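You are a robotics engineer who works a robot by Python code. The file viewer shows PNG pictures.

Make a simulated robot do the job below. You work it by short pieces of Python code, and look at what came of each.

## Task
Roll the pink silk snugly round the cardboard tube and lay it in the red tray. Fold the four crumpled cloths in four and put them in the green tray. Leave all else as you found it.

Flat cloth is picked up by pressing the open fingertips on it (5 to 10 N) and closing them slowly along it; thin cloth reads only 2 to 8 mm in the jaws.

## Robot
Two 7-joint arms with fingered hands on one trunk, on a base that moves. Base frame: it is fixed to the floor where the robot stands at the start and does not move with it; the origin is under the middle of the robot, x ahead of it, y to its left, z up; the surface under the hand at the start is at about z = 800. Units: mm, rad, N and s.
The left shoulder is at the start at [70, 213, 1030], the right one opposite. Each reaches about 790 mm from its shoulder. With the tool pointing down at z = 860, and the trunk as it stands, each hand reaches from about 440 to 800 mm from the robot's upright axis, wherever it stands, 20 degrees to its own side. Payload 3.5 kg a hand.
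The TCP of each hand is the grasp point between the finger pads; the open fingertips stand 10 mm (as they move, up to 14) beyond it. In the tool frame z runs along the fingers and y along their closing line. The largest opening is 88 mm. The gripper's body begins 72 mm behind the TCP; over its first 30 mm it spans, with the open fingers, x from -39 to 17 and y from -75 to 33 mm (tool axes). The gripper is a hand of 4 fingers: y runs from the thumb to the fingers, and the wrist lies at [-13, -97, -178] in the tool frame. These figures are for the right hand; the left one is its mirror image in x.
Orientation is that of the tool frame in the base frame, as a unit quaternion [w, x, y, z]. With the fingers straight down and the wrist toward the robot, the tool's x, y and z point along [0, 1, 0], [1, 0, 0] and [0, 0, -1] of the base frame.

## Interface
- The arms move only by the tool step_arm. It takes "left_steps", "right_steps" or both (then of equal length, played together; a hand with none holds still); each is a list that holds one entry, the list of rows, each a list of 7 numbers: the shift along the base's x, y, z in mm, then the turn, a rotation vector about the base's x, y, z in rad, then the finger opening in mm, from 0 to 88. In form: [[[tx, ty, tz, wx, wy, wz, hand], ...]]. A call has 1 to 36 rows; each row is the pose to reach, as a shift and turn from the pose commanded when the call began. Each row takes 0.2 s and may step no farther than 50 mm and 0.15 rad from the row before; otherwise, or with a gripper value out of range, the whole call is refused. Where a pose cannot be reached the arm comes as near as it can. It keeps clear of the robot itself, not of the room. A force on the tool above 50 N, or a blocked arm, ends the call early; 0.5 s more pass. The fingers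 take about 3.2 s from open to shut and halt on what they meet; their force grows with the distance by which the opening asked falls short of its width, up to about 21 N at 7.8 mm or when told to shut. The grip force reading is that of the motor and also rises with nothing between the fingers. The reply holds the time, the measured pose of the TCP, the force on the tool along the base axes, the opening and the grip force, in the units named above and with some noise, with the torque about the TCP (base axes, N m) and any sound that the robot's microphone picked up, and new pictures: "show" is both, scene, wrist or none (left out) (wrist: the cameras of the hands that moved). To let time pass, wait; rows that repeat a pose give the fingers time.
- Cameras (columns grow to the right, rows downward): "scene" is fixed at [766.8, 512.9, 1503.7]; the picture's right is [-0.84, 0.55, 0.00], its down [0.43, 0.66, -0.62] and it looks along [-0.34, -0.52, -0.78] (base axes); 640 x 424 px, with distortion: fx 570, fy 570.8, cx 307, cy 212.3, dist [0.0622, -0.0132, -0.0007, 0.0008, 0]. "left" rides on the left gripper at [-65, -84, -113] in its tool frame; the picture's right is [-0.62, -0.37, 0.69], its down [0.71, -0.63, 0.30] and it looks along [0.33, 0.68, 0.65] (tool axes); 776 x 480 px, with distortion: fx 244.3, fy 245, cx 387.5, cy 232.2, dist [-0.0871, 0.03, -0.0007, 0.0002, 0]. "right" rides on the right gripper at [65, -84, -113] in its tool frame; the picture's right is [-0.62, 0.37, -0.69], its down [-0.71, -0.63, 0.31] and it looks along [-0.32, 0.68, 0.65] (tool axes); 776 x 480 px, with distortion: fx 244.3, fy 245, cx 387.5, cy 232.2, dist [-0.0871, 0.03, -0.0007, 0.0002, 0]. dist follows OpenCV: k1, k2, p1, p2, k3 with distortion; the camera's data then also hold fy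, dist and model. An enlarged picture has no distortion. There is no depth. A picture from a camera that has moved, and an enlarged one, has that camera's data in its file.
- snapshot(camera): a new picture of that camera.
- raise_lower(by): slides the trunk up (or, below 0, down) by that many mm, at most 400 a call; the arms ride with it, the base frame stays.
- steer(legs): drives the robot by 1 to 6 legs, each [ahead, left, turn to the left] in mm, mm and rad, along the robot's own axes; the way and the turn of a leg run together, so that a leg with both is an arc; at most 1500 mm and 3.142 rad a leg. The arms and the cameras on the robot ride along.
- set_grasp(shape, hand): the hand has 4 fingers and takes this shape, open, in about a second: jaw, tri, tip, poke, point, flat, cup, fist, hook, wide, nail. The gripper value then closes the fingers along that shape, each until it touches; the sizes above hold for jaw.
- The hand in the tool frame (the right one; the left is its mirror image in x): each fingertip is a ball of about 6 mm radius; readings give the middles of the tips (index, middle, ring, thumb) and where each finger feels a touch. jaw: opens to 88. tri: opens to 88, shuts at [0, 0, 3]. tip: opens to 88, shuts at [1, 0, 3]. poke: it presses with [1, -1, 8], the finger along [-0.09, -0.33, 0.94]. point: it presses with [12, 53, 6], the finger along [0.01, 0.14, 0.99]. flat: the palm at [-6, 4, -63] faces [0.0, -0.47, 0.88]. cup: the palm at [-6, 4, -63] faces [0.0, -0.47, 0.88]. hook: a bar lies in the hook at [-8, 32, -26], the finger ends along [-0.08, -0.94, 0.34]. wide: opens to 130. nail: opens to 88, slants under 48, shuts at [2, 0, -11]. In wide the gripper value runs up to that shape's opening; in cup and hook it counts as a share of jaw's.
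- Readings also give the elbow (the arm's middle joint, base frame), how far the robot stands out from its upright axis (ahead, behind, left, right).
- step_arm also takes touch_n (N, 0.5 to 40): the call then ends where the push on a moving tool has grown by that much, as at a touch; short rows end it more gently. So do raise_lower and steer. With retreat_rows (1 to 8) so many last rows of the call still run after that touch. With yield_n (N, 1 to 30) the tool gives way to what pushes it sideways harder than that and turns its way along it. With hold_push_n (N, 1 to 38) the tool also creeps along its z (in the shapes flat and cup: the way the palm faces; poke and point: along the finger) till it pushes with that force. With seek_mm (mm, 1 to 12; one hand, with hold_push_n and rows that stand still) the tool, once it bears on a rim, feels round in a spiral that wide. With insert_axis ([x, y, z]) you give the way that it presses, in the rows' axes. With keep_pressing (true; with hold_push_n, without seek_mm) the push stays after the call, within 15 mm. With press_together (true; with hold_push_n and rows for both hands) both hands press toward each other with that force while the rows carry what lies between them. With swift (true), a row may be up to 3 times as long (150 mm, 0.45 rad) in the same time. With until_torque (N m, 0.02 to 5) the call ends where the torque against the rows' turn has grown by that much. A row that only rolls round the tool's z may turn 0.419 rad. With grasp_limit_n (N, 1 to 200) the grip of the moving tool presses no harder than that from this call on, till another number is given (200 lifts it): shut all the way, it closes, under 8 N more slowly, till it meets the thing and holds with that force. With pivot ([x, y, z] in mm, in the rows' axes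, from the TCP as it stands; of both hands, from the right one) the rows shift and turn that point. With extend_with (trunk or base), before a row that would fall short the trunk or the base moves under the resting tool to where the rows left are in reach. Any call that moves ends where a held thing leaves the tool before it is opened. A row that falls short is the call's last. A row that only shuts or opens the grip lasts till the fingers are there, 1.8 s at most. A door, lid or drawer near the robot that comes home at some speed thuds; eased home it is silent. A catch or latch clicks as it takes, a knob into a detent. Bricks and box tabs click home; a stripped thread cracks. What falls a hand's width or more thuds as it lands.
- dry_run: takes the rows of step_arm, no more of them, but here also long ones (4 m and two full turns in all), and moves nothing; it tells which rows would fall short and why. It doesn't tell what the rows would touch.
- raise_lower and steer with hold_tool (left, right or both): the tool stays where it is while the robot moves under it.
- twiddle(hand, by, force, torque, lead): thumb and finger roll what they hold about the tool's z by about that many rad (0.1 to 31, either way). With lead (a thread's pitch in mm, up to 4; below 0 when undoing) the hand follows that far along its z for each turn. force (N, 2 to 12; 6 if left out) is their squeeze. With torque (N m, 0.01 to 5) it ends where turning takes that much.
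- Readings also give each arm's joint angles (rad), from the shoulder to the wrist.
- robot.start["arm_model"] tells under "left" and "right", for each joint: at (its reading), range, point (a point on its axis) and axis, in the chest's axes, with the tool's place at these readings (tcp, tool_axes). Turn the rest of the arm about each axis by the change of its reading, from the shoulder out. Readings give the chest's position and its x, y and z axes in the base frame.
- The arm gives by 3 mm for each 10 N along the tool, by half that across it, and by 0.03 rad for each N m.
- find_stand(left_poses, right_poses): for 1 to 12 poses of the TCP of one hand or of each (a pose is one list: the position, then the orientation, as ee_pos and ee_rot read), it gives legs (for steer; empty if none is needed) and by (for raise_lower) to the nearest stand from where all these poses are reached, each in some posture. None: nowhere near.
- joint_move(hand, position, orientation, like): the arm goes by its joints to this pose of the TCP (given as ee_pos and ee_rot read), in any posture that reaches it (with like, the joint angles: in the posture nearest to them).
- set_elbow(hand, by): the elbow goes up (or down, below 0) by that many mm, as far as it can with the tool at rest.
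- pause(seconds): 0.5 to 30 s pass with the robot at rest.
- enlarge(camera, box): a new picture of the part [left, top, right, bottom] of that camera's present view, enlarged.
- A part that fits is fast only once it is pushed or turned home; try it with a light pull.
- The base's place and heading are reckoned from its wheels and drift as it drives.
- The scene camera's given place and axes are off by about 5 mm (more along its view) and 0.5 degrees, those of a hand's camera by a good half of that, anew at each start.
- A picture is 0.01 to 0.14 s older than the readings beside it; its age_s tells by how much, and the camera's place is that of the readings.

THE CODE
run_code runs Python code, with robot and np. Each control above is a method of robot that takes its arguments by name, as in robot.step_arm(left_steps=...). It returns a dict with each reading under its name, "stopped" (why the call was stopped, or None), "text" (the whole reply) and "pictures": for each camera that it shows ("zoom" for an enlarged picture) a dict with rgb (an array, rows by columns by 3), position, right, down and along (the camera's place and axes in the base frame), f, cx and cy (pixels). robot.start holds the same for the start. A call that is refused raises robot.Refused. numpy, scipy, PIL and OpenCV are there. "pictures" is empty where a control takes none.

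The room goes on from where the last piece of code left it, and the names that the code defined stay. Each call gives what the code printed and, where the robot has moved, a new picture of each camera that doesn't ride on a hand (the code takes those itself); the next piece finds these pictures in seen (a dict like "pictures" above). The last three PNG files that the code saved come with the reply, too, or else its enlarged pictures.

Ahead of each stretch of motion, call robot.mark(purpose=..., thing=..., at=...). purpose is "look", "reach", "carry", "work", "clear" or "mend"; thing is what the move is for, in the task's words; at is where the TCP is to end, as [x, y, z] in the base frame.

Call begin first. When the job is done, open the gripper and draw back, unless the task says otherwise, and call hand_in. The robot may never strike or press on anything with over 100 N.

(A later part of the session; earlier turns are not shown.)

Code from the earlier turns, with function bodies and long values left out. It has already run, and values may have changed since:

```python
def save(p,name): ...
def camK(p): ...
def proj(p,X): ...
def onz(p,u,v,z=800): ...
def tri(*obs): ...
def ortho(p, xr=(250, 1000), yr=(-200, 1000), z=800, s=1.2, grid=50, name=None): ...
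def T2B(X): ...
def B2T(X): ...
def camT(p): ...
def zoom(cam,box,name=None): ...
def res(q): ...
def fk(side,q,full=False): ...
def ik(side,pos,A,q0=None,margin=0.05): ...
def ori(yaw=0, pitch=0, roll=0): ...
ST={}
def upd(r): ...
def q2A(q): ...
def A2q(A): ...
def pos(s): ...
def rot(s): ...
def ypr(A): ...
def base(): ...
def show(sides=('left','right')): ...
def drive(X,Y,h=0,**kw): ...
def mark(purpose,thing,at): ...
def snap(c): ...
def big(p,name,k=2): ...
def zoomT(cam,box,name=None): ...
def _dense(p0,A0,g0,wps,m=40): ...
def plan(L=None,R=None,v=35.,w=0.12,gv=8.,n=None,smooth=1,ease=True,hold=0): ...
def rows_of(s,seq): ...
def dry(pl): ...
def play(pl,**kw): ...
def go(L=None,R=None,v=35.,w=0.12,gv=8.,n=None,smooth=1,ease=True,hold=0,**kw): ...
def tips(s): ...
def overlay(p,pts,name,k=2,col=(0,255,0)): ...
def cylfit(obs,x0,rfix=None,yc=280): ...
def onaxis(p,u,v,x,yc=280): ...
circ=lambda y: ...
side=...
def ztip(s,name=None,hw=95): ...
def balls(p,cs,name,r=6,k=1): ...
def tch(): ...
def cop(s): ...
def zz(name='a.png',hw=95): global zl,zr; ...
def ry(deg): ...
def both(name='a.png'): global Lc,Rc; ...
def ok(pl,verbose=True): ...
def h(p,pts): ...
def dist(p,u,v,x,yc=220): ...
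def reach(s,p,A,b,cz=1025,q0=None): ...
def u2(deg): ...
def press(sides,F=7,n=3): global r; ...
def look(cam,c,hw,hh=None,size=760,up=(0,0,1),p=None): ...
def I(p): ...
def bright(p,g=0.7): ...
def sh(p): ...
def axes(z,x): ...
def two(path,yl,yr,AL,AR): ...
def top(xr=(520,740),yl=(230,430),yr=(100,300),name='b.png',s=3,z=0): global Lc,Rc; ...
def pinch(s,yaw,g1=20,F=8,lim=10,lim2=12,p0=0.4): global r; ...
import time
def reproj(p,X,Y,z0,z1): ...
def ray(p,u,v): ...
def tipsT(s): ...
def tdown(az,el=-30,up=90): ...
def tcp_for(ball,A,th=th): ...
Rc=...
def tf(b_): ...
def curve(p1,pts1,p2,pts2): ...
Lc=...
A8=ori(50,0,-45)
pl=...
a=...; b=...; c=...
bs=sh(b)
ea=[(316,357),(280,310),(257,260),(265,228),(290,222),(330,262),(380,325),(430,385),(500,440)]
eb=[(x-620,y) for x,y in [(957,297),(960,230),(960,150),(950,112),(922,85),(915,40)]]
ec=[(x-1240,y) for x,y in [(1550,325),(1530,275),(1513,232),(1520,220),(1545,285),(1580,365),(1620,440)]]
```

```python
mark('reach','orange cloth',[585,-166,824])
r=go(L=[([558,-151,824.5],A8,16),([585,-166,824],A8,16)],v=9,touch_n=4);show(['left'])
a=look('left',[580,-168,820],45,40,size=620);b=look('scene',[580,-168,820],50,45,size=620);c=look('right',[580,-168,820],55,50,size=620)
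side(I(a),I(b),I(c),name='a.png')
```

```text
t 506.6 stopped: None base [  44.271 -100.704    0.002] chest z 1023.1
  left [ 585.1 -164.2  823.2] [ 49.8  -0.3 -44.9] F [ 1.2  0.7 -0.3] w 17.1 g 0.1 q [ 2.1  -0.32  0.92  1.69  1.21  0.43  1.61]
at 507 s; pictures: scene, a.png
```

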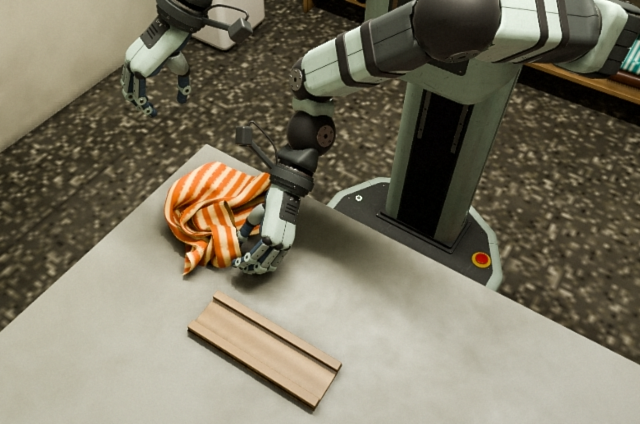

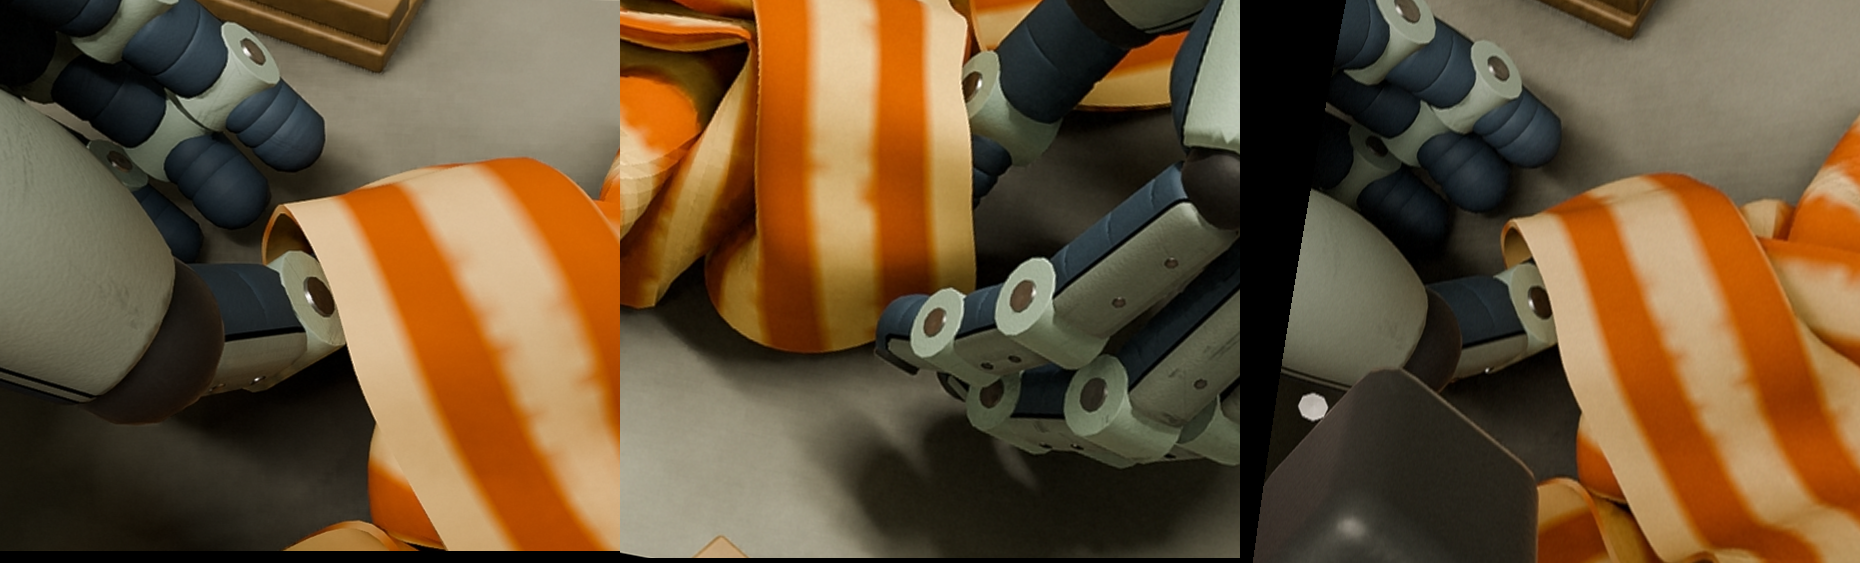

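```python
r=go(L=[([588.5,-167.5,823.5],A8,12),([589,-168,823.5],A8,0)],gv=4,ease=False,hold=1,grasp_limit_n=12);show(['left'])
if ST['left_grasp_force']>5:
    mark('work','orange cloth',[590,-85,900])
    pl=plan(L=[([590,-150,850],ori(45,0,-42),0),([592,-88,900],ori(15,0,-35),0)],R=[([500,-270,950],ori(-30,0),32),([485,-190,895],ori(-45,0),32)],v=18,w=0.09)
    if ok(pl):
        r=play(pl);show()
a=look('left',pos('left'),45,40,size=560);b=look('scene',[530,-150,830],110,90,size=680);c=look('right',[490,-170,810],70,55,size=640)
side(I(a),I(b),I(c),name='a.png')
```

```text
t 508.8 stopped: None base [  44.271 -100.704    0.002] chest z 1023.1
  left [ 588.7 -167.3  823.4] [ 50.    0.3 -44.9] F [ 0.8  0.9 -0.7] w 5.2 g 6.7 q [ 2.09 -0.33  0.91  1.66  1.2   0.42  1.59]
t 512.2 stopped: None base [  44.271 -100.704    0.002] chest z 1023.1
  left [592.7 -88.2 899.5] [ 15.    0.1 -35.5] F [ 0.7  0.6 -0.5] w 1.3 g 12.3 q [2.35 0.31 0.79 1.96 0.52 0.3  0.48]
  right [ 485.6 -189.4  894.9] [-44.6   0.1  -0.2] F [ 0.2 -0.2  0.2] w 32.8 g 0.0 q [ 2.67 -0.16  0.79  2.04  0.98 -0.4   1.02]
at 512 s; pictures: scene, a.png
```

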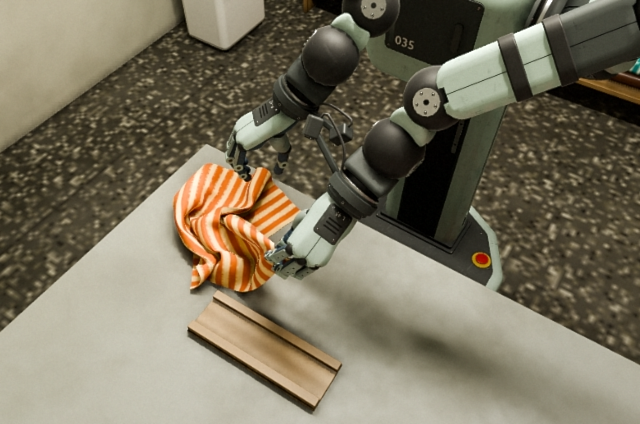

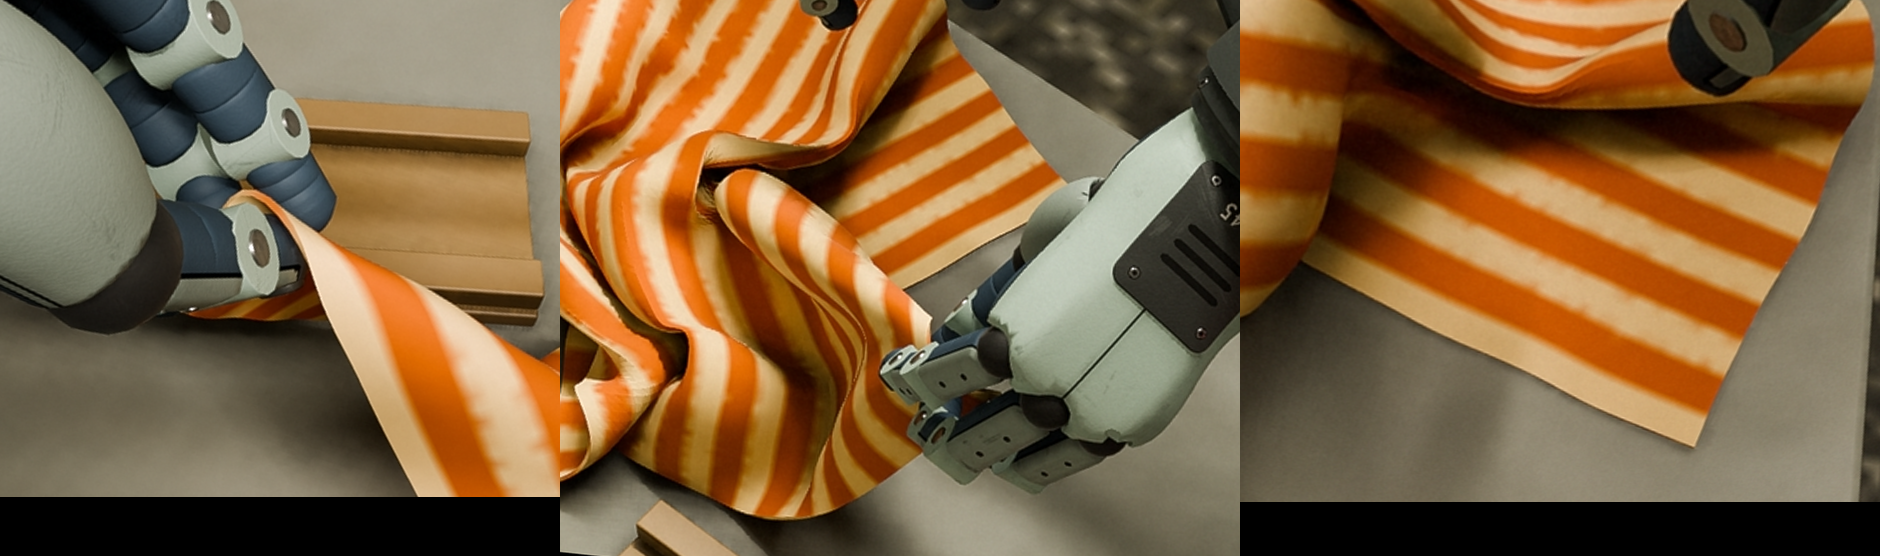

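```python
ortho(c,xr=(430,560),yr=(-220,-100),z=806,s=5,grid=10,name='a.png')
Pc=onz(c,454,447,806);e1=onz(c,150,310,806)-Pc;e2=onz(c,545,270,806)-Pc
print(Pc.round(1),np.degrees(np.arctan2(e1[1],e1[0])),np.degrees(np.arctan2(e2[1],e2[0])))
for P in tipsT('right'): print(P.round(0))
```

```text
[ 454.5 -134.3  806. ] -13.116536041687462 -107.67287655458654
[ 505. -202.  892.]
[ 493. -212.  892.]
[ 486. -221.  895.]
[ 469. -173.  893.]
at 512 s; pictures: a.png
```

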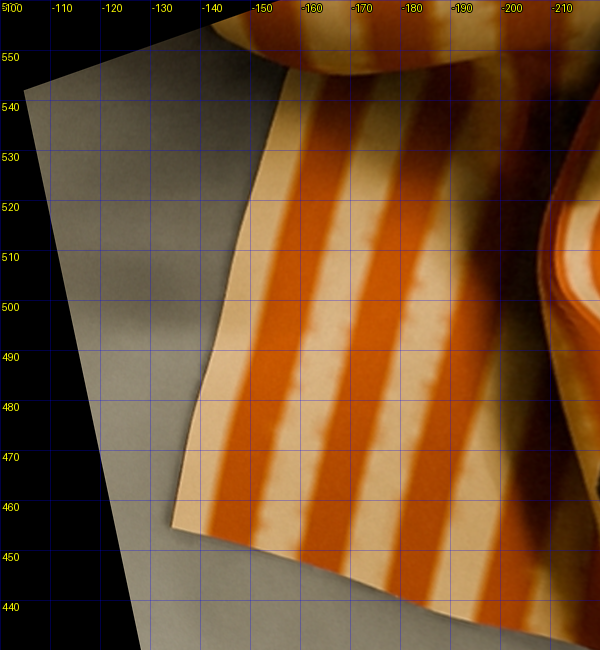

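```python
A9=ori(-27,0.5)
mark('reach','orange cloth',[486,-159,813])
pl=plan(L=[([596,-80,903],ori(-12,0,-35),0)],R=[([485,-165,865],A9,30),([486,-159,822],A9,30)],v=18,w=0.1)
if ok(pl):
    r=play(pl);show()
    c=look('right',[485,-160,808],55,45,size=700);b=look('scene',[485,-160,808],70,55,size=700)
    side(I(c),I(b),name='a.png');ortho(c,xr=(430,540),yr=(-210,-110),z=806,s=5,grid=10,name='b.png');print(tipsT('right').round(0))
```

```text
t 514.1 stopped: None base [  44.271 -100.704    0.002] chest z 1024.2
  left [596.4 -79.3 903.6] [-12.    0.1 -35.1] F [ 0.3  0.5 -0.7] w 1.3 g 12.1 q [ 2.26  0.48  0.74  1.78  0.18 -0.09 -0.13]
  right [ 485.  -158.7  822.2] [-27.2   0.4   0.3] F [ 0.2 -0.1  0.3] w 32.0 g 0.1 q [ 2.51 -0.24  0.76  2.11  0.87 -0.05  0.97]
[[ 508. -165.  819.]
 [ 499. -178.  819.]
 [ 494. -189.  822.]
 [ 465. -149.  820.]]
at 514 s; pictures: scene, a.png, b.png
```

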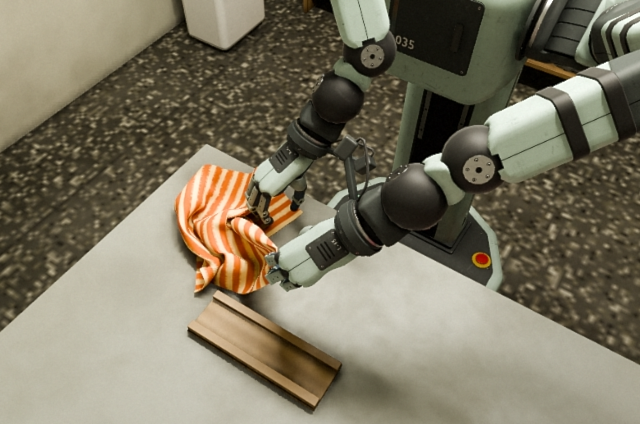

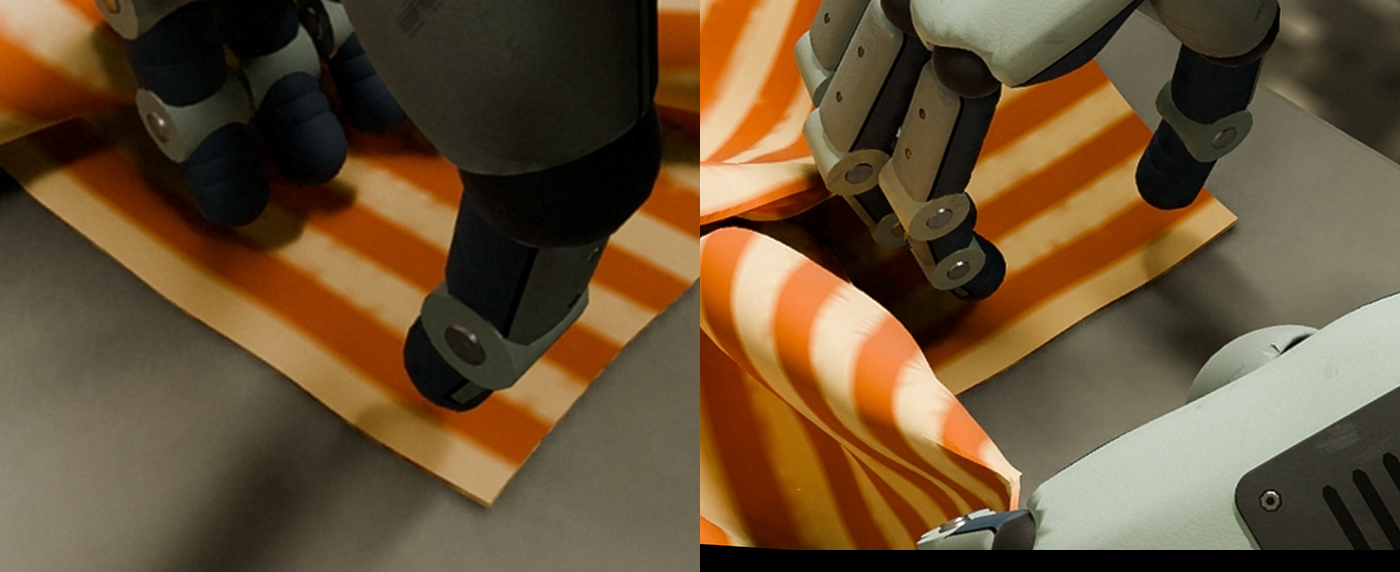

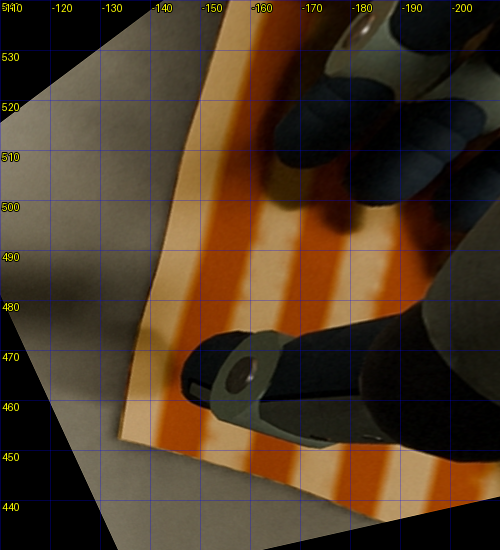

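```python
r=go(R=[([484,-161,812],A9,30)],v=6,ease=False,touch_n=3)
press(['right'],8)
cp=cop('right');p0=0.5+(0 if cp is None else np.clip(cp[1]*0.03,-.6,.6));print(p0)
pinch('right',-27,g1=14,p0=p0)
c=look('right',[484,-161,812],50,42,size=700);b=look('scene',[484,-161,812],65,52,size=700)
side(I(c),I(b),name='a.png')
```

```text
right [ 484.7 -161.4  812. ] [-27.3   0.7  -0.1] F [-0.5  0.   9.8] cop [ -2.  -30.1]
-0.09999999999999998
t 518.8 stopped: None base [  44.271 -100.704    0.002] chest z 1024.2
  right [ 484.  -162.2  810.7] [-27.    1.9  -0.2] F [ 0.3 -1.1  5.4] w 9.2 g 11.6 q [ 2.48 -0.27  0.74  2.12  0.88 -0.01  1.  ]
[[5.7, 9.3, 2.9], [-9.1, 10.0, 1.9], [-23.9, 6.4, -0.4], [0.8, -2.5, -0.4]]
at 519 s; pictures: scene, a.png
```

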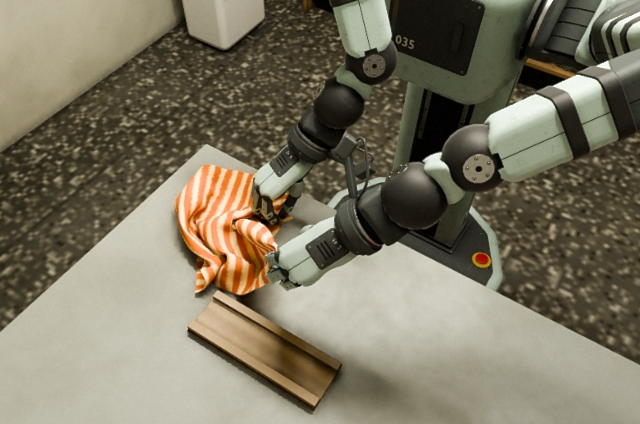

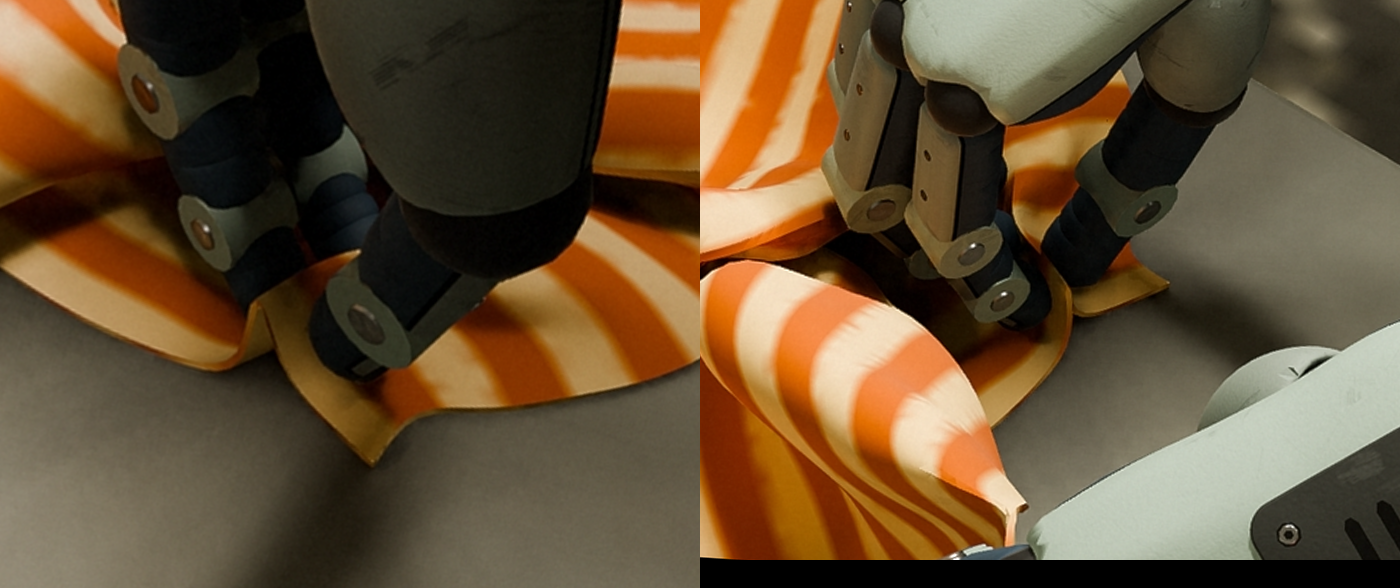

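```python
mark('work','orange cloth',[560,-195,1130])
L_=[([596,-66,945],ori(-12,2,-30),0),([585,-35,1040],ori(-6,5,-15),0),([570,-8,1130],ori(0,8,-3),0)]
R_=[([488,-168,868],ori(-15,2),0),([520,-185,1000],ori(30,3),0),([555,-195,1130],ori(70,3),0)]
pl=plan(L=L_,R=R_,v=25,w=0.11)
print([round(float(np.linalg.norm(l[0]-q[0]))) for l,q in zip(pl['left'],pl['right'])])
if ok(pl):
    r=play(pl);show();time.sleep(.5)
    both('a.png');side(I(look('scene',[570,-100,990],200,180,size=800)),name='b.png')
```

```text
[167, 167, 166, 165, 164, 164, 164, 165, 166, 168, 170, 172, 174, 178, 182, 186, 188]
t 522.9 stopped: None base [  44.271 -100.704    0.002] chest z 1022.8
  left [ 570.8   -8.8 1130.3] [-0.2  7.8 -2.8] F [ 0.2  0.3 -0.2] w 1.1 g 11.4 q [ 2.9   0.19  0.72  1.6   0.77 -0.53 -0.15]
  right [ 555.6 -195.3 1127.7] [70.   3.1  0.1] F [ 0.3 -0.  -0.2] w 6.7 g 12.2 q [ 2.67  0.4   0.69  1.32  0.21 -1.13 -1.05]
at 526 s; pictures: scene, a.png, b.png
```

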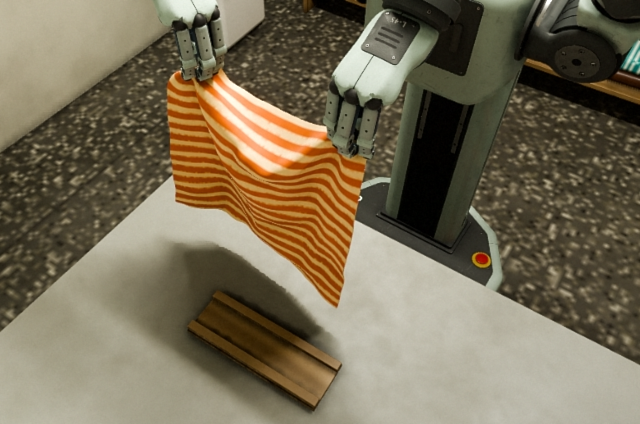

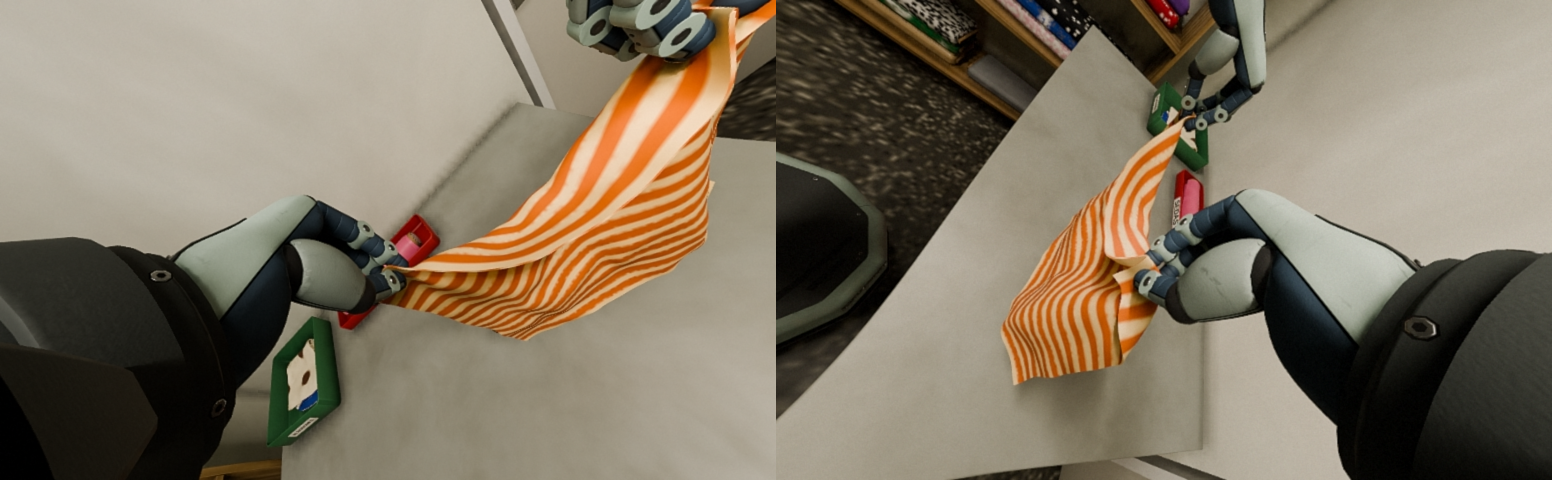

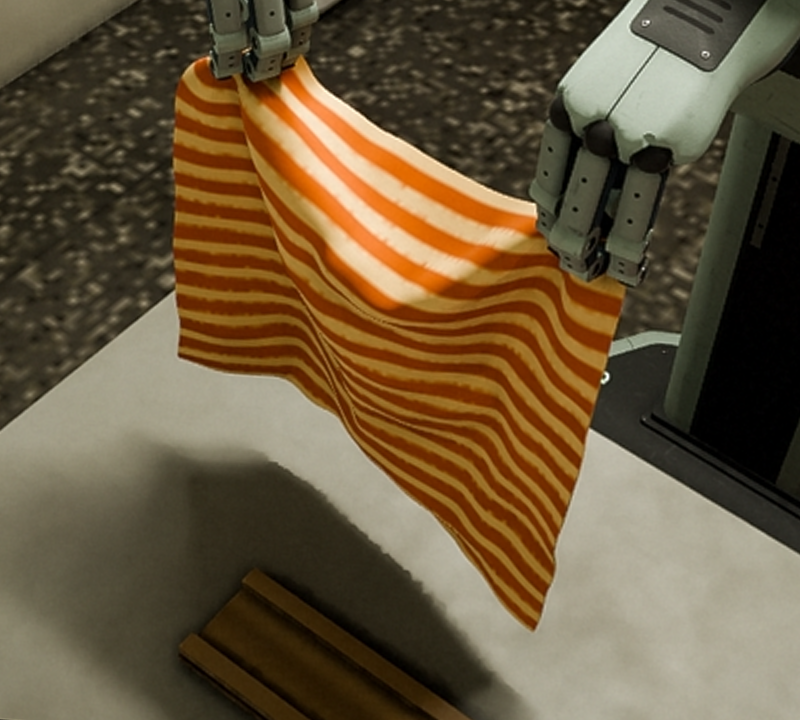

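```python
S=sh(snap('scene'))
print('bl',tri((Lc,527,340),(S,338,308)),'br',tri((Rc,239,384),(S,176,201)))
mark('carry','orange cloth',[700,388,1130])
r=drive(175,294,0);show()
```

```text
bl (array([585.1,   6.3, 841.9]), [0.9, 0.9]) br (array([ 579.6, -268.8,  870.2]), [2.0, 2.0])
t 529.1 stopped: None base [178.767 301.628   0.011] chest z 1023.1
  left [ 707.5  395.2 1129.7] [ 0.1  7.6 -2.8] F [ 0.5  0.4 -0.2] w 1.1 g 11.5 q [ 2.9   0.19  0.72  1.6   0.77 -0.53 -0.15]
  right [ 693.1  208.7 1127.4] [70.2  3.1  0.3] F [ 0.3 -0.1 -0.2] w 6.3 g 11.8 q [ 2.67  0.4   0.69  1.32  0.21 -1.13 -1.05]
at 530 s; pictures: scene
```

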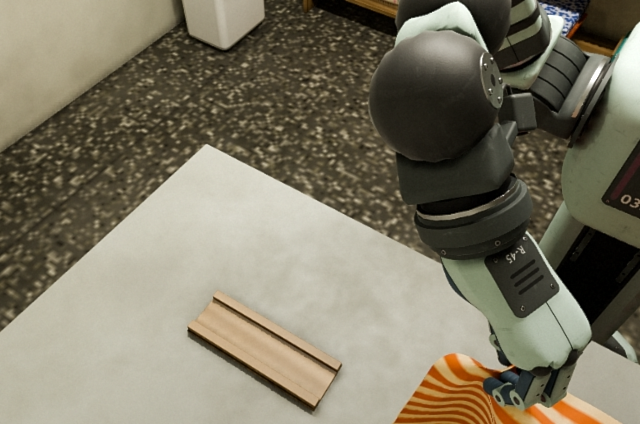

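```python
yl,yr=404,204
AL=ori(0,8,-3);AR=ori(75,3,0)
L_=[([632,yl-2,1112],AL,0),([620,yl,1082],AL,0),([675,yl,1040],AL,0),([762,yl,980],ori(0,10,-3),0),([852,yl,917],ori(0,12,-3),0)]
R_=[([622,yr+2,1098],AR,0),([610,yr,1062],AR,0),([668,yr,1022],ori(78,3,3),0),([757,yr,966],ori(80,3,3),0),([848,yr,908],ori(80,3,0),0)]
pl=plan(L=L_,R=R_,v=27,w=0.1)
if ok(pl):
    mark('work','orange cloth',[852,yl,917])
    r=play(pl);show()
    both('a.png');S=sh(snap('scene'))
```

```text
t 536.5 stopped: None base [178.753 301.851   0.011] chest z 1022.7
  left [851.5 403.8 917.4] [-0.  12.4 -2.9] F [ 0.5  0.8 -0.5] w 1.1 g 11.8 q [ 2.2   0.25  0.84  1.4   0.71  0.09 -0.35]
  right [849.  204.4 907.7] [80.  3.  0.] F [ 0.2 -0.1  0.1] w 6.1 g 12.2 q [ 1.78  0.08  0.67  0.29 -0.04 -1.38 -1.33]
at 537 s; pictures: scene, a.png
```

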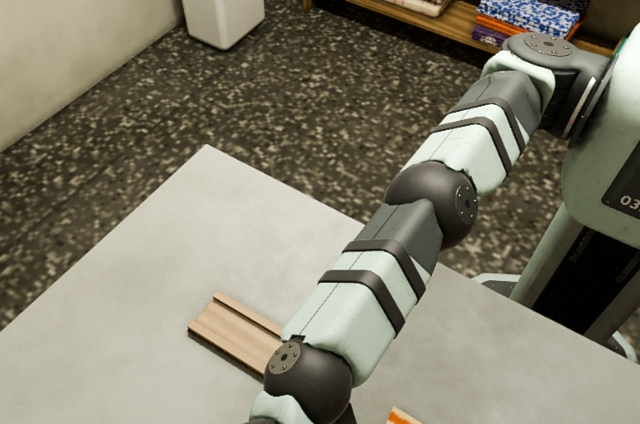

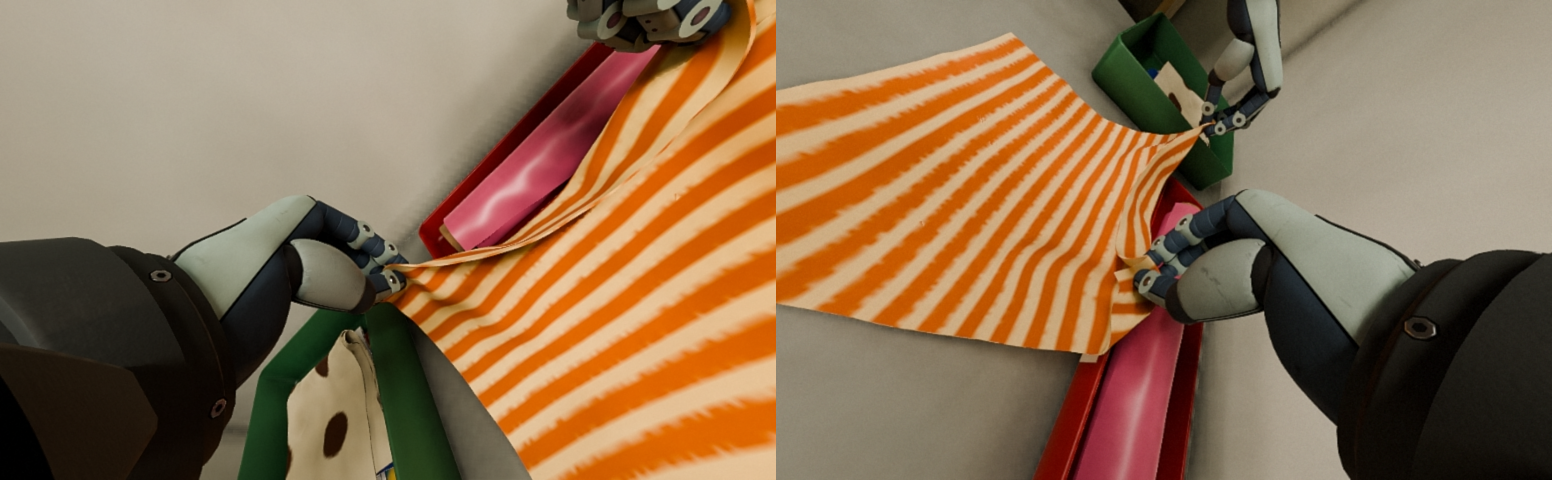

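```python
print(onz(S,393,406,807).round(0),onz(Rc,1012-776,33,807).round(0))
L_=[([810,403,920],ori(-3,10,-3),0),([740,402,893],ori(-6,8,-2),0)]
R_=[([808,198,912],ori(80,3,0),0),([738,190,890],ori(82,3,0),0)]
pl=plan(L=L_,R=R_,v=22,w=0.08)
if ok(pl):
    mark('work','orange cloth',[740,402,893])
    r=play(pl);show()
    both('a.png')
    side(ortho(Lc,xr=(580,860),yr=(200,470),z=803,s=2.4,grid=20),ortho(Rc,xr=(580,860),yr=(80,440),z=807,s=2.4,grid=20),name='b.png')
```

```text
[644. 124. 807.] [636. 426. 807.]
t 538.6 stopped: None base [178.753 301.851   0.011] chest z 1023.6
  left [740.4 402.2 892.7] [-6.   7.5 -2. ] F [ 0.3  0.4 -0.4] w 1.1 g 12.1 q [ 2.33  0.42  0.87  1.9   0.79  0.21 -0.24]
  right [737.  189.3 890. ] [82.1  3.  -0. ] F [ 0.3 -0.   0.1] w 6.1 g 12.3 q [ 2.25  0.45  0.56  1.43  0.02 -0.83 -1.43]
at 539 s; pictures: scene, a.png, b.png
```

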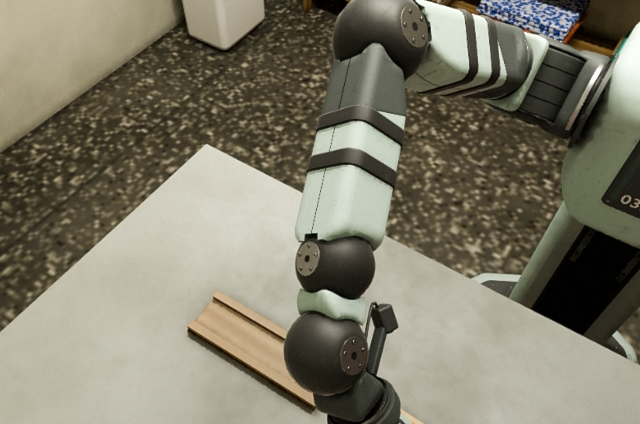

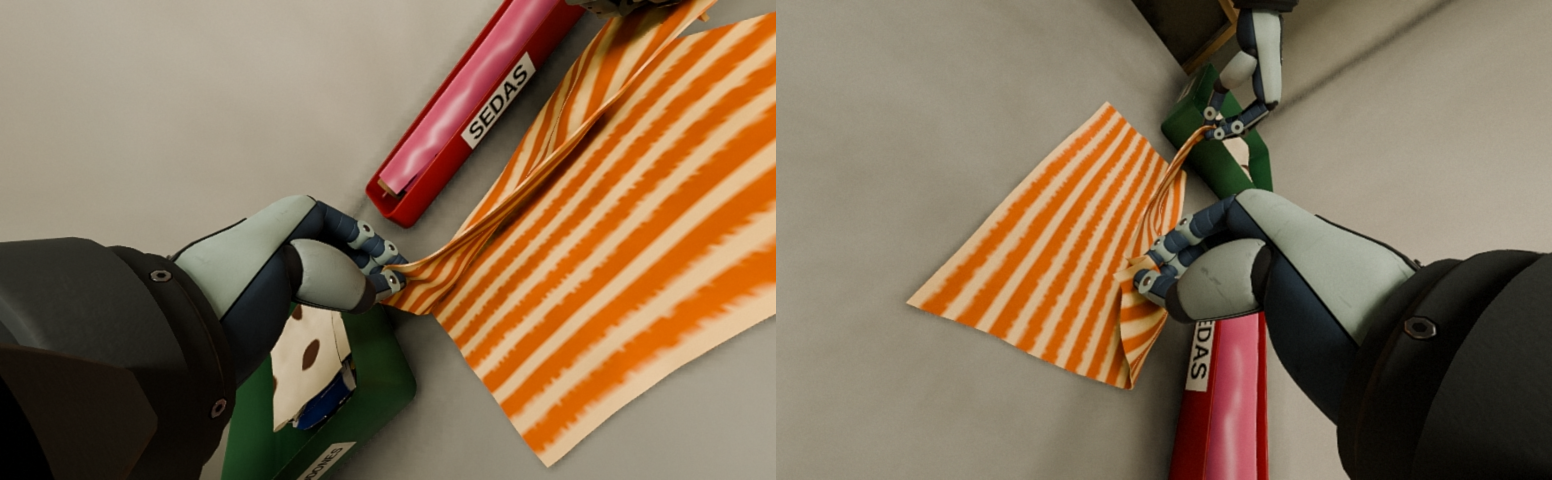

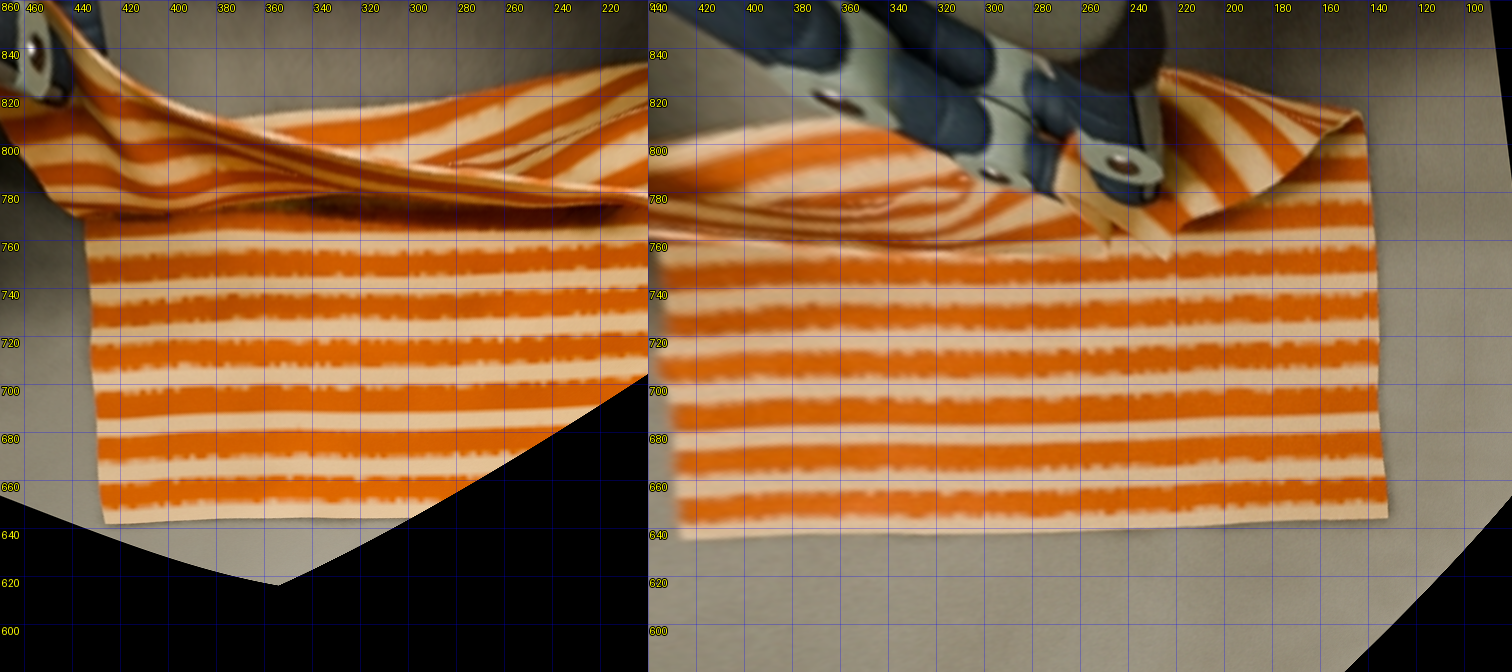

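```python
L_=[([692,400,853],ori(-8,12,0),0),([650,398,821],ori(-8,16,0),0)]
R_=[([696,187,850],ori(82,3,0),0),([660,186,818],ori(82,2,0),0)]
pl=plan(L=L_,R=R_,v=17,w=0.08)
if ok(pl):
    mark('work','orange cloth',[650,398,821])
    r=play(pl);show()
    a=look('left',[690,350,815],110,90,size=760);b=look('right',[690,200,815],110,90,size=760);side(I(a),I(b),name='a.png');top(xr=(600,840),yl=(230,470),yr=(90,330),name='b.png',s=2.5,z=2)
```

```text
t 541.1 stopped: None base [178.753 301.851   0.011] chest z 1023.6
  left [649.4 398.4 821. ] [-8.1 16.1  0. ] F [ 0.4  0.8 -0.5] w 1.1 g 11.4 q [2.26 0.32 0.79 2.35 0.89 0.78 0.15]
  right [660.1 186.1 818.7] [82.1  2.1  0.2] F [ 0.5 -0.   0.3] w 6.1 g 12.1 q [ 2.29  0.54  0.45  1.82  0.   -0.52 -1.52]
at 541 s; pictures: scene, a.png, b.png
```

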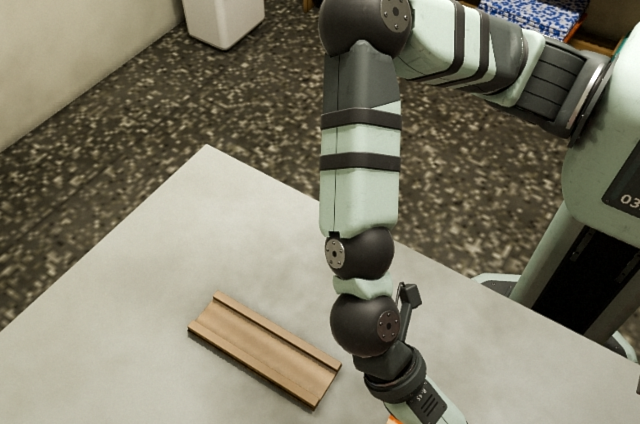

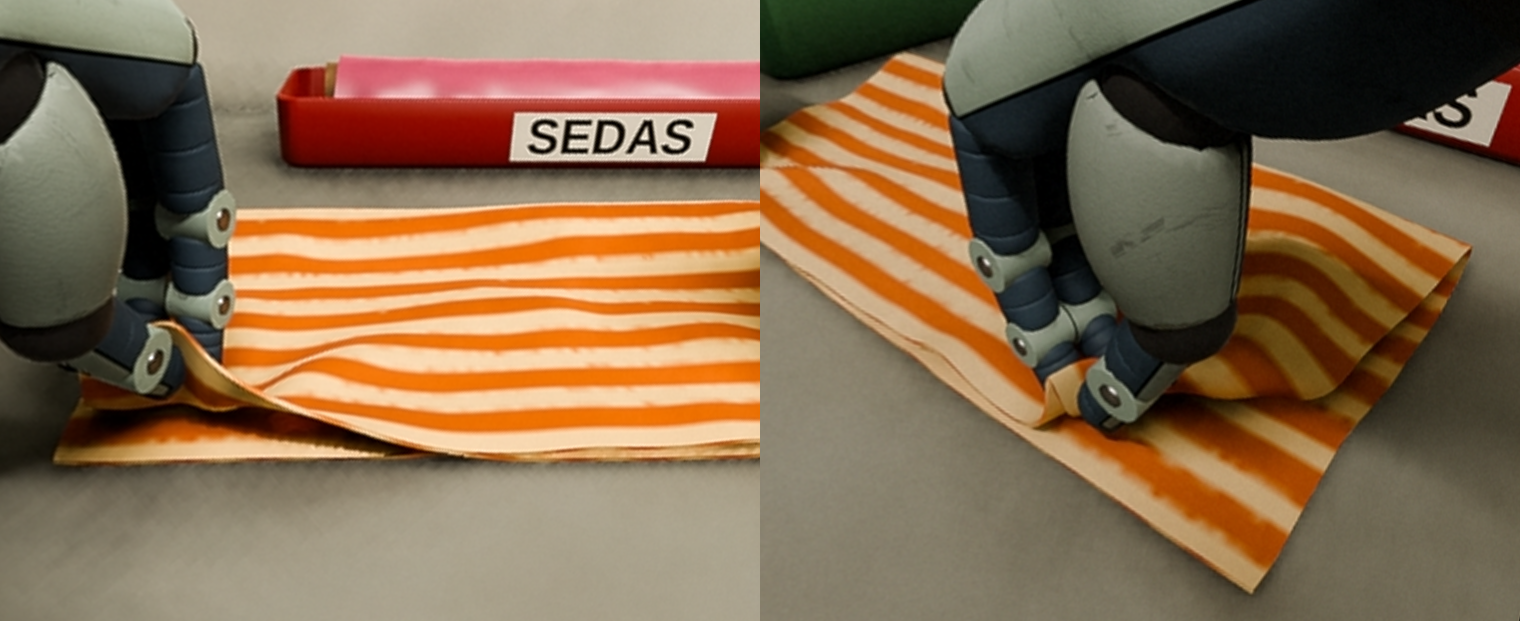

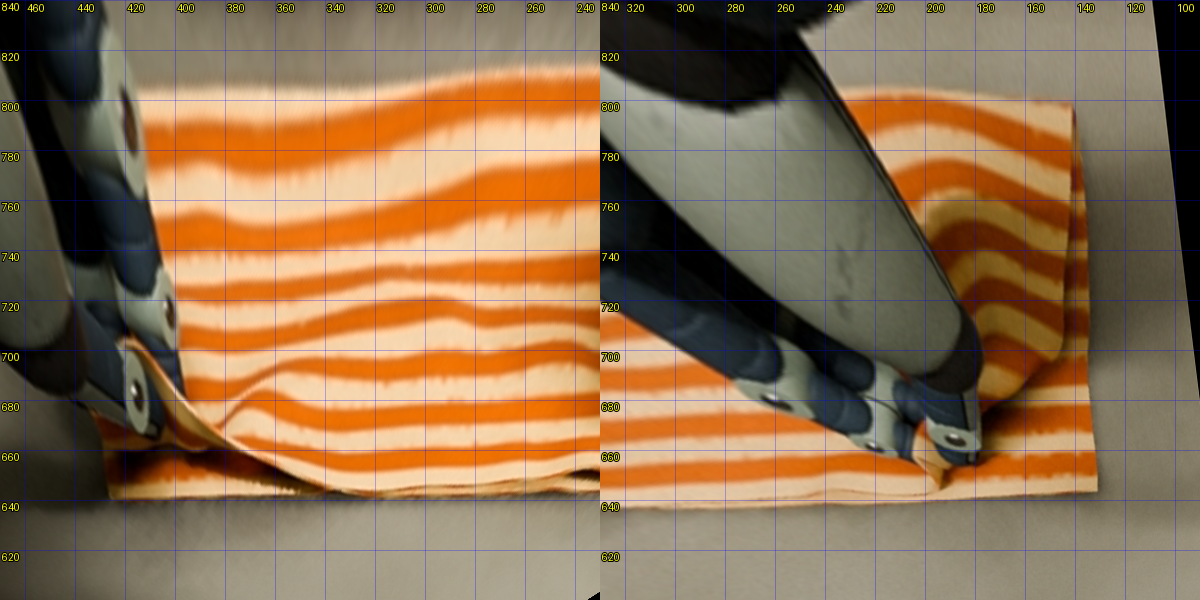

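```python
b=look('right',[660,182,812],35,28,size=760);a=look('left',[660,186,812],45,36,size=760);side(I(b),I(a),name='a.png')
```

```text
at 541 s; pictures: a.png
```

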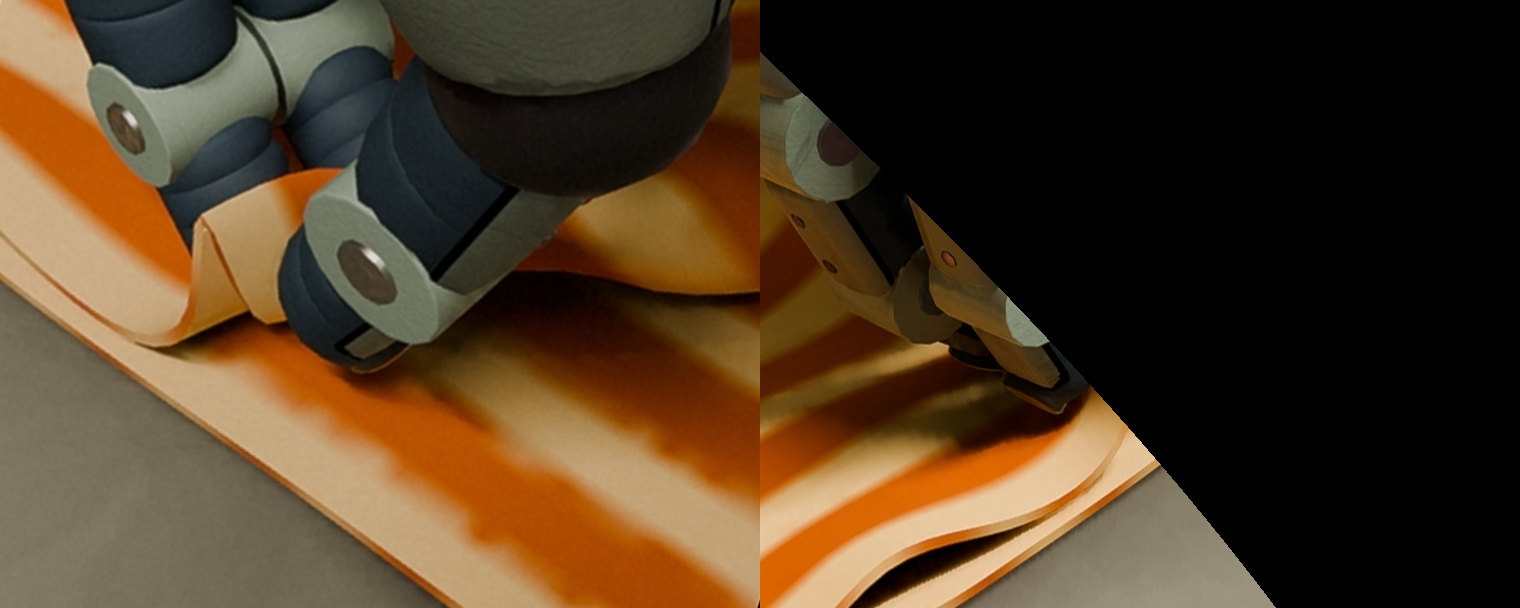

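```python
mark('mend','orange cloth',[660,184,834])
r=go(R=[([659,184,835],ori(82,-4,0),0)],v=8);show()
b=look('right',[660,180,820],40,32,size=760);side(I(b),name='a.png')
```

```text
t 542.3 stopped: None base [178.753 301.851   0.011] chest z 1023.6
  left [649.7 398.  821.1] [-8.1 16.1  0. ] F [ 0.5  0.4 -0.5] w 1.1 g 11.9 q [2.26 0.31 0.79 2.35 0.89 0.78 0.16]
  right [659.  184.5 834.8] [82.1 -4.2 -0. ] F [ 0.5 -0.2  0.2] w 6.1 g 12.1 q [ 2.36  0.46  0.45  1.82  0.08 -0.56 -1.47]
at 542 s; pictures: scene, a.png
```

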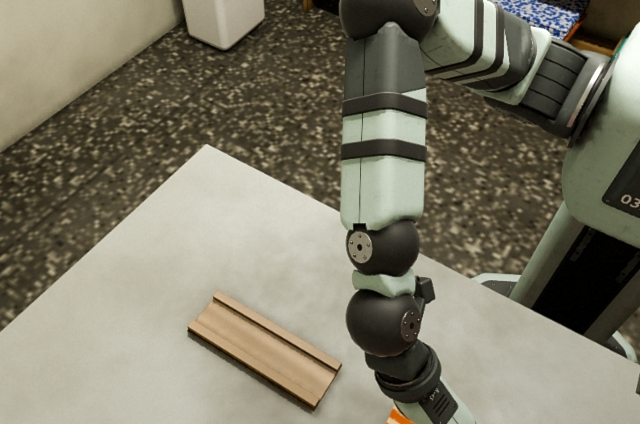

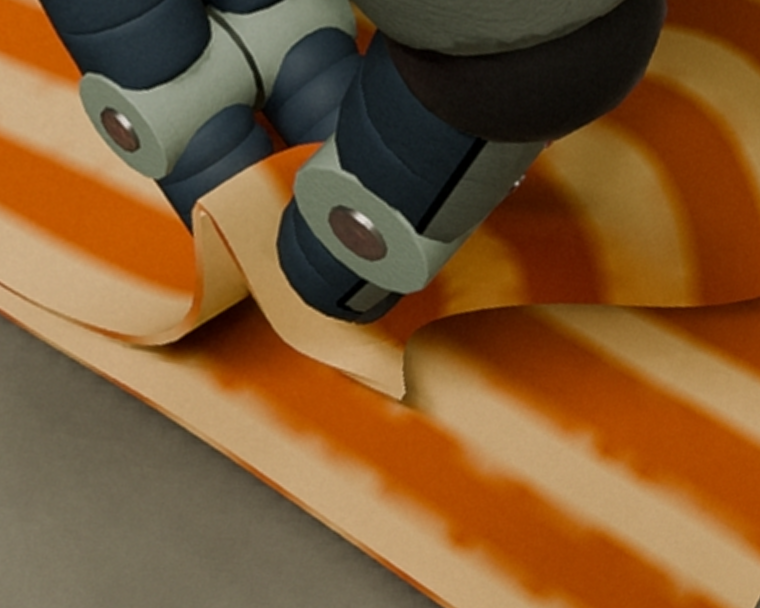

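```python
mark('work','orange cloth',[657,168,814])
r=go(R=[([658,178,831],ori(82,-6,0),0),([657,187,816],ori(84,-2,0),0)],v=6,smooth=0)
r=go(R=[([657,187,811],ori(85,1,0),0)],v=3,ease=False,touch_n=1.5);show(['right'])
z0=pos('right')[2]
b0=look('right',[660,175,812],45,36,size=620)
r=go(R=[([656,169,z0+0.3],ori(85,1.5,0),36)],gv=5,v=3,ease=False);show(['right'])
b=look('right',[665,170,812],60,46,size=760);side(I(b0),I(b),name='a.png')
```

```text
STOPPED: stopped in row 2 (right hand): the force on the tool changed by as much as was asked; the commanded pose now lies on the row's line, as far along as the tool got
t 544.8 stopped: stopped in row 2 (right hand): the force on the tool changed by as much as was asked; the commanded pose now lies on the row's line, as far along as the tool got base [178.753 301.851   0.011] chest z 1023.6
  right [656.1 186.7 815.7] [84.4 -0.5  0.1] F [ 0.2 -0.4  1.3] w 5.8 g 11.4 q [ 2.3   0.49  0.44  1.82  0.01 -0.54 -1.53]
t 547.5 stopped: None base [178.753 301.851   0.011] chest z 1023.6
  right [656.1 170.  815.7] [84.9  1.3 -0.3] F [ 0.3 -0.   0.1] w 34.4 g 0.1 q [ 2.31  0.55  0.4   1.82 -0.01 -0.57 -1.58]
at 548 s; pictures: scene, a.png
```

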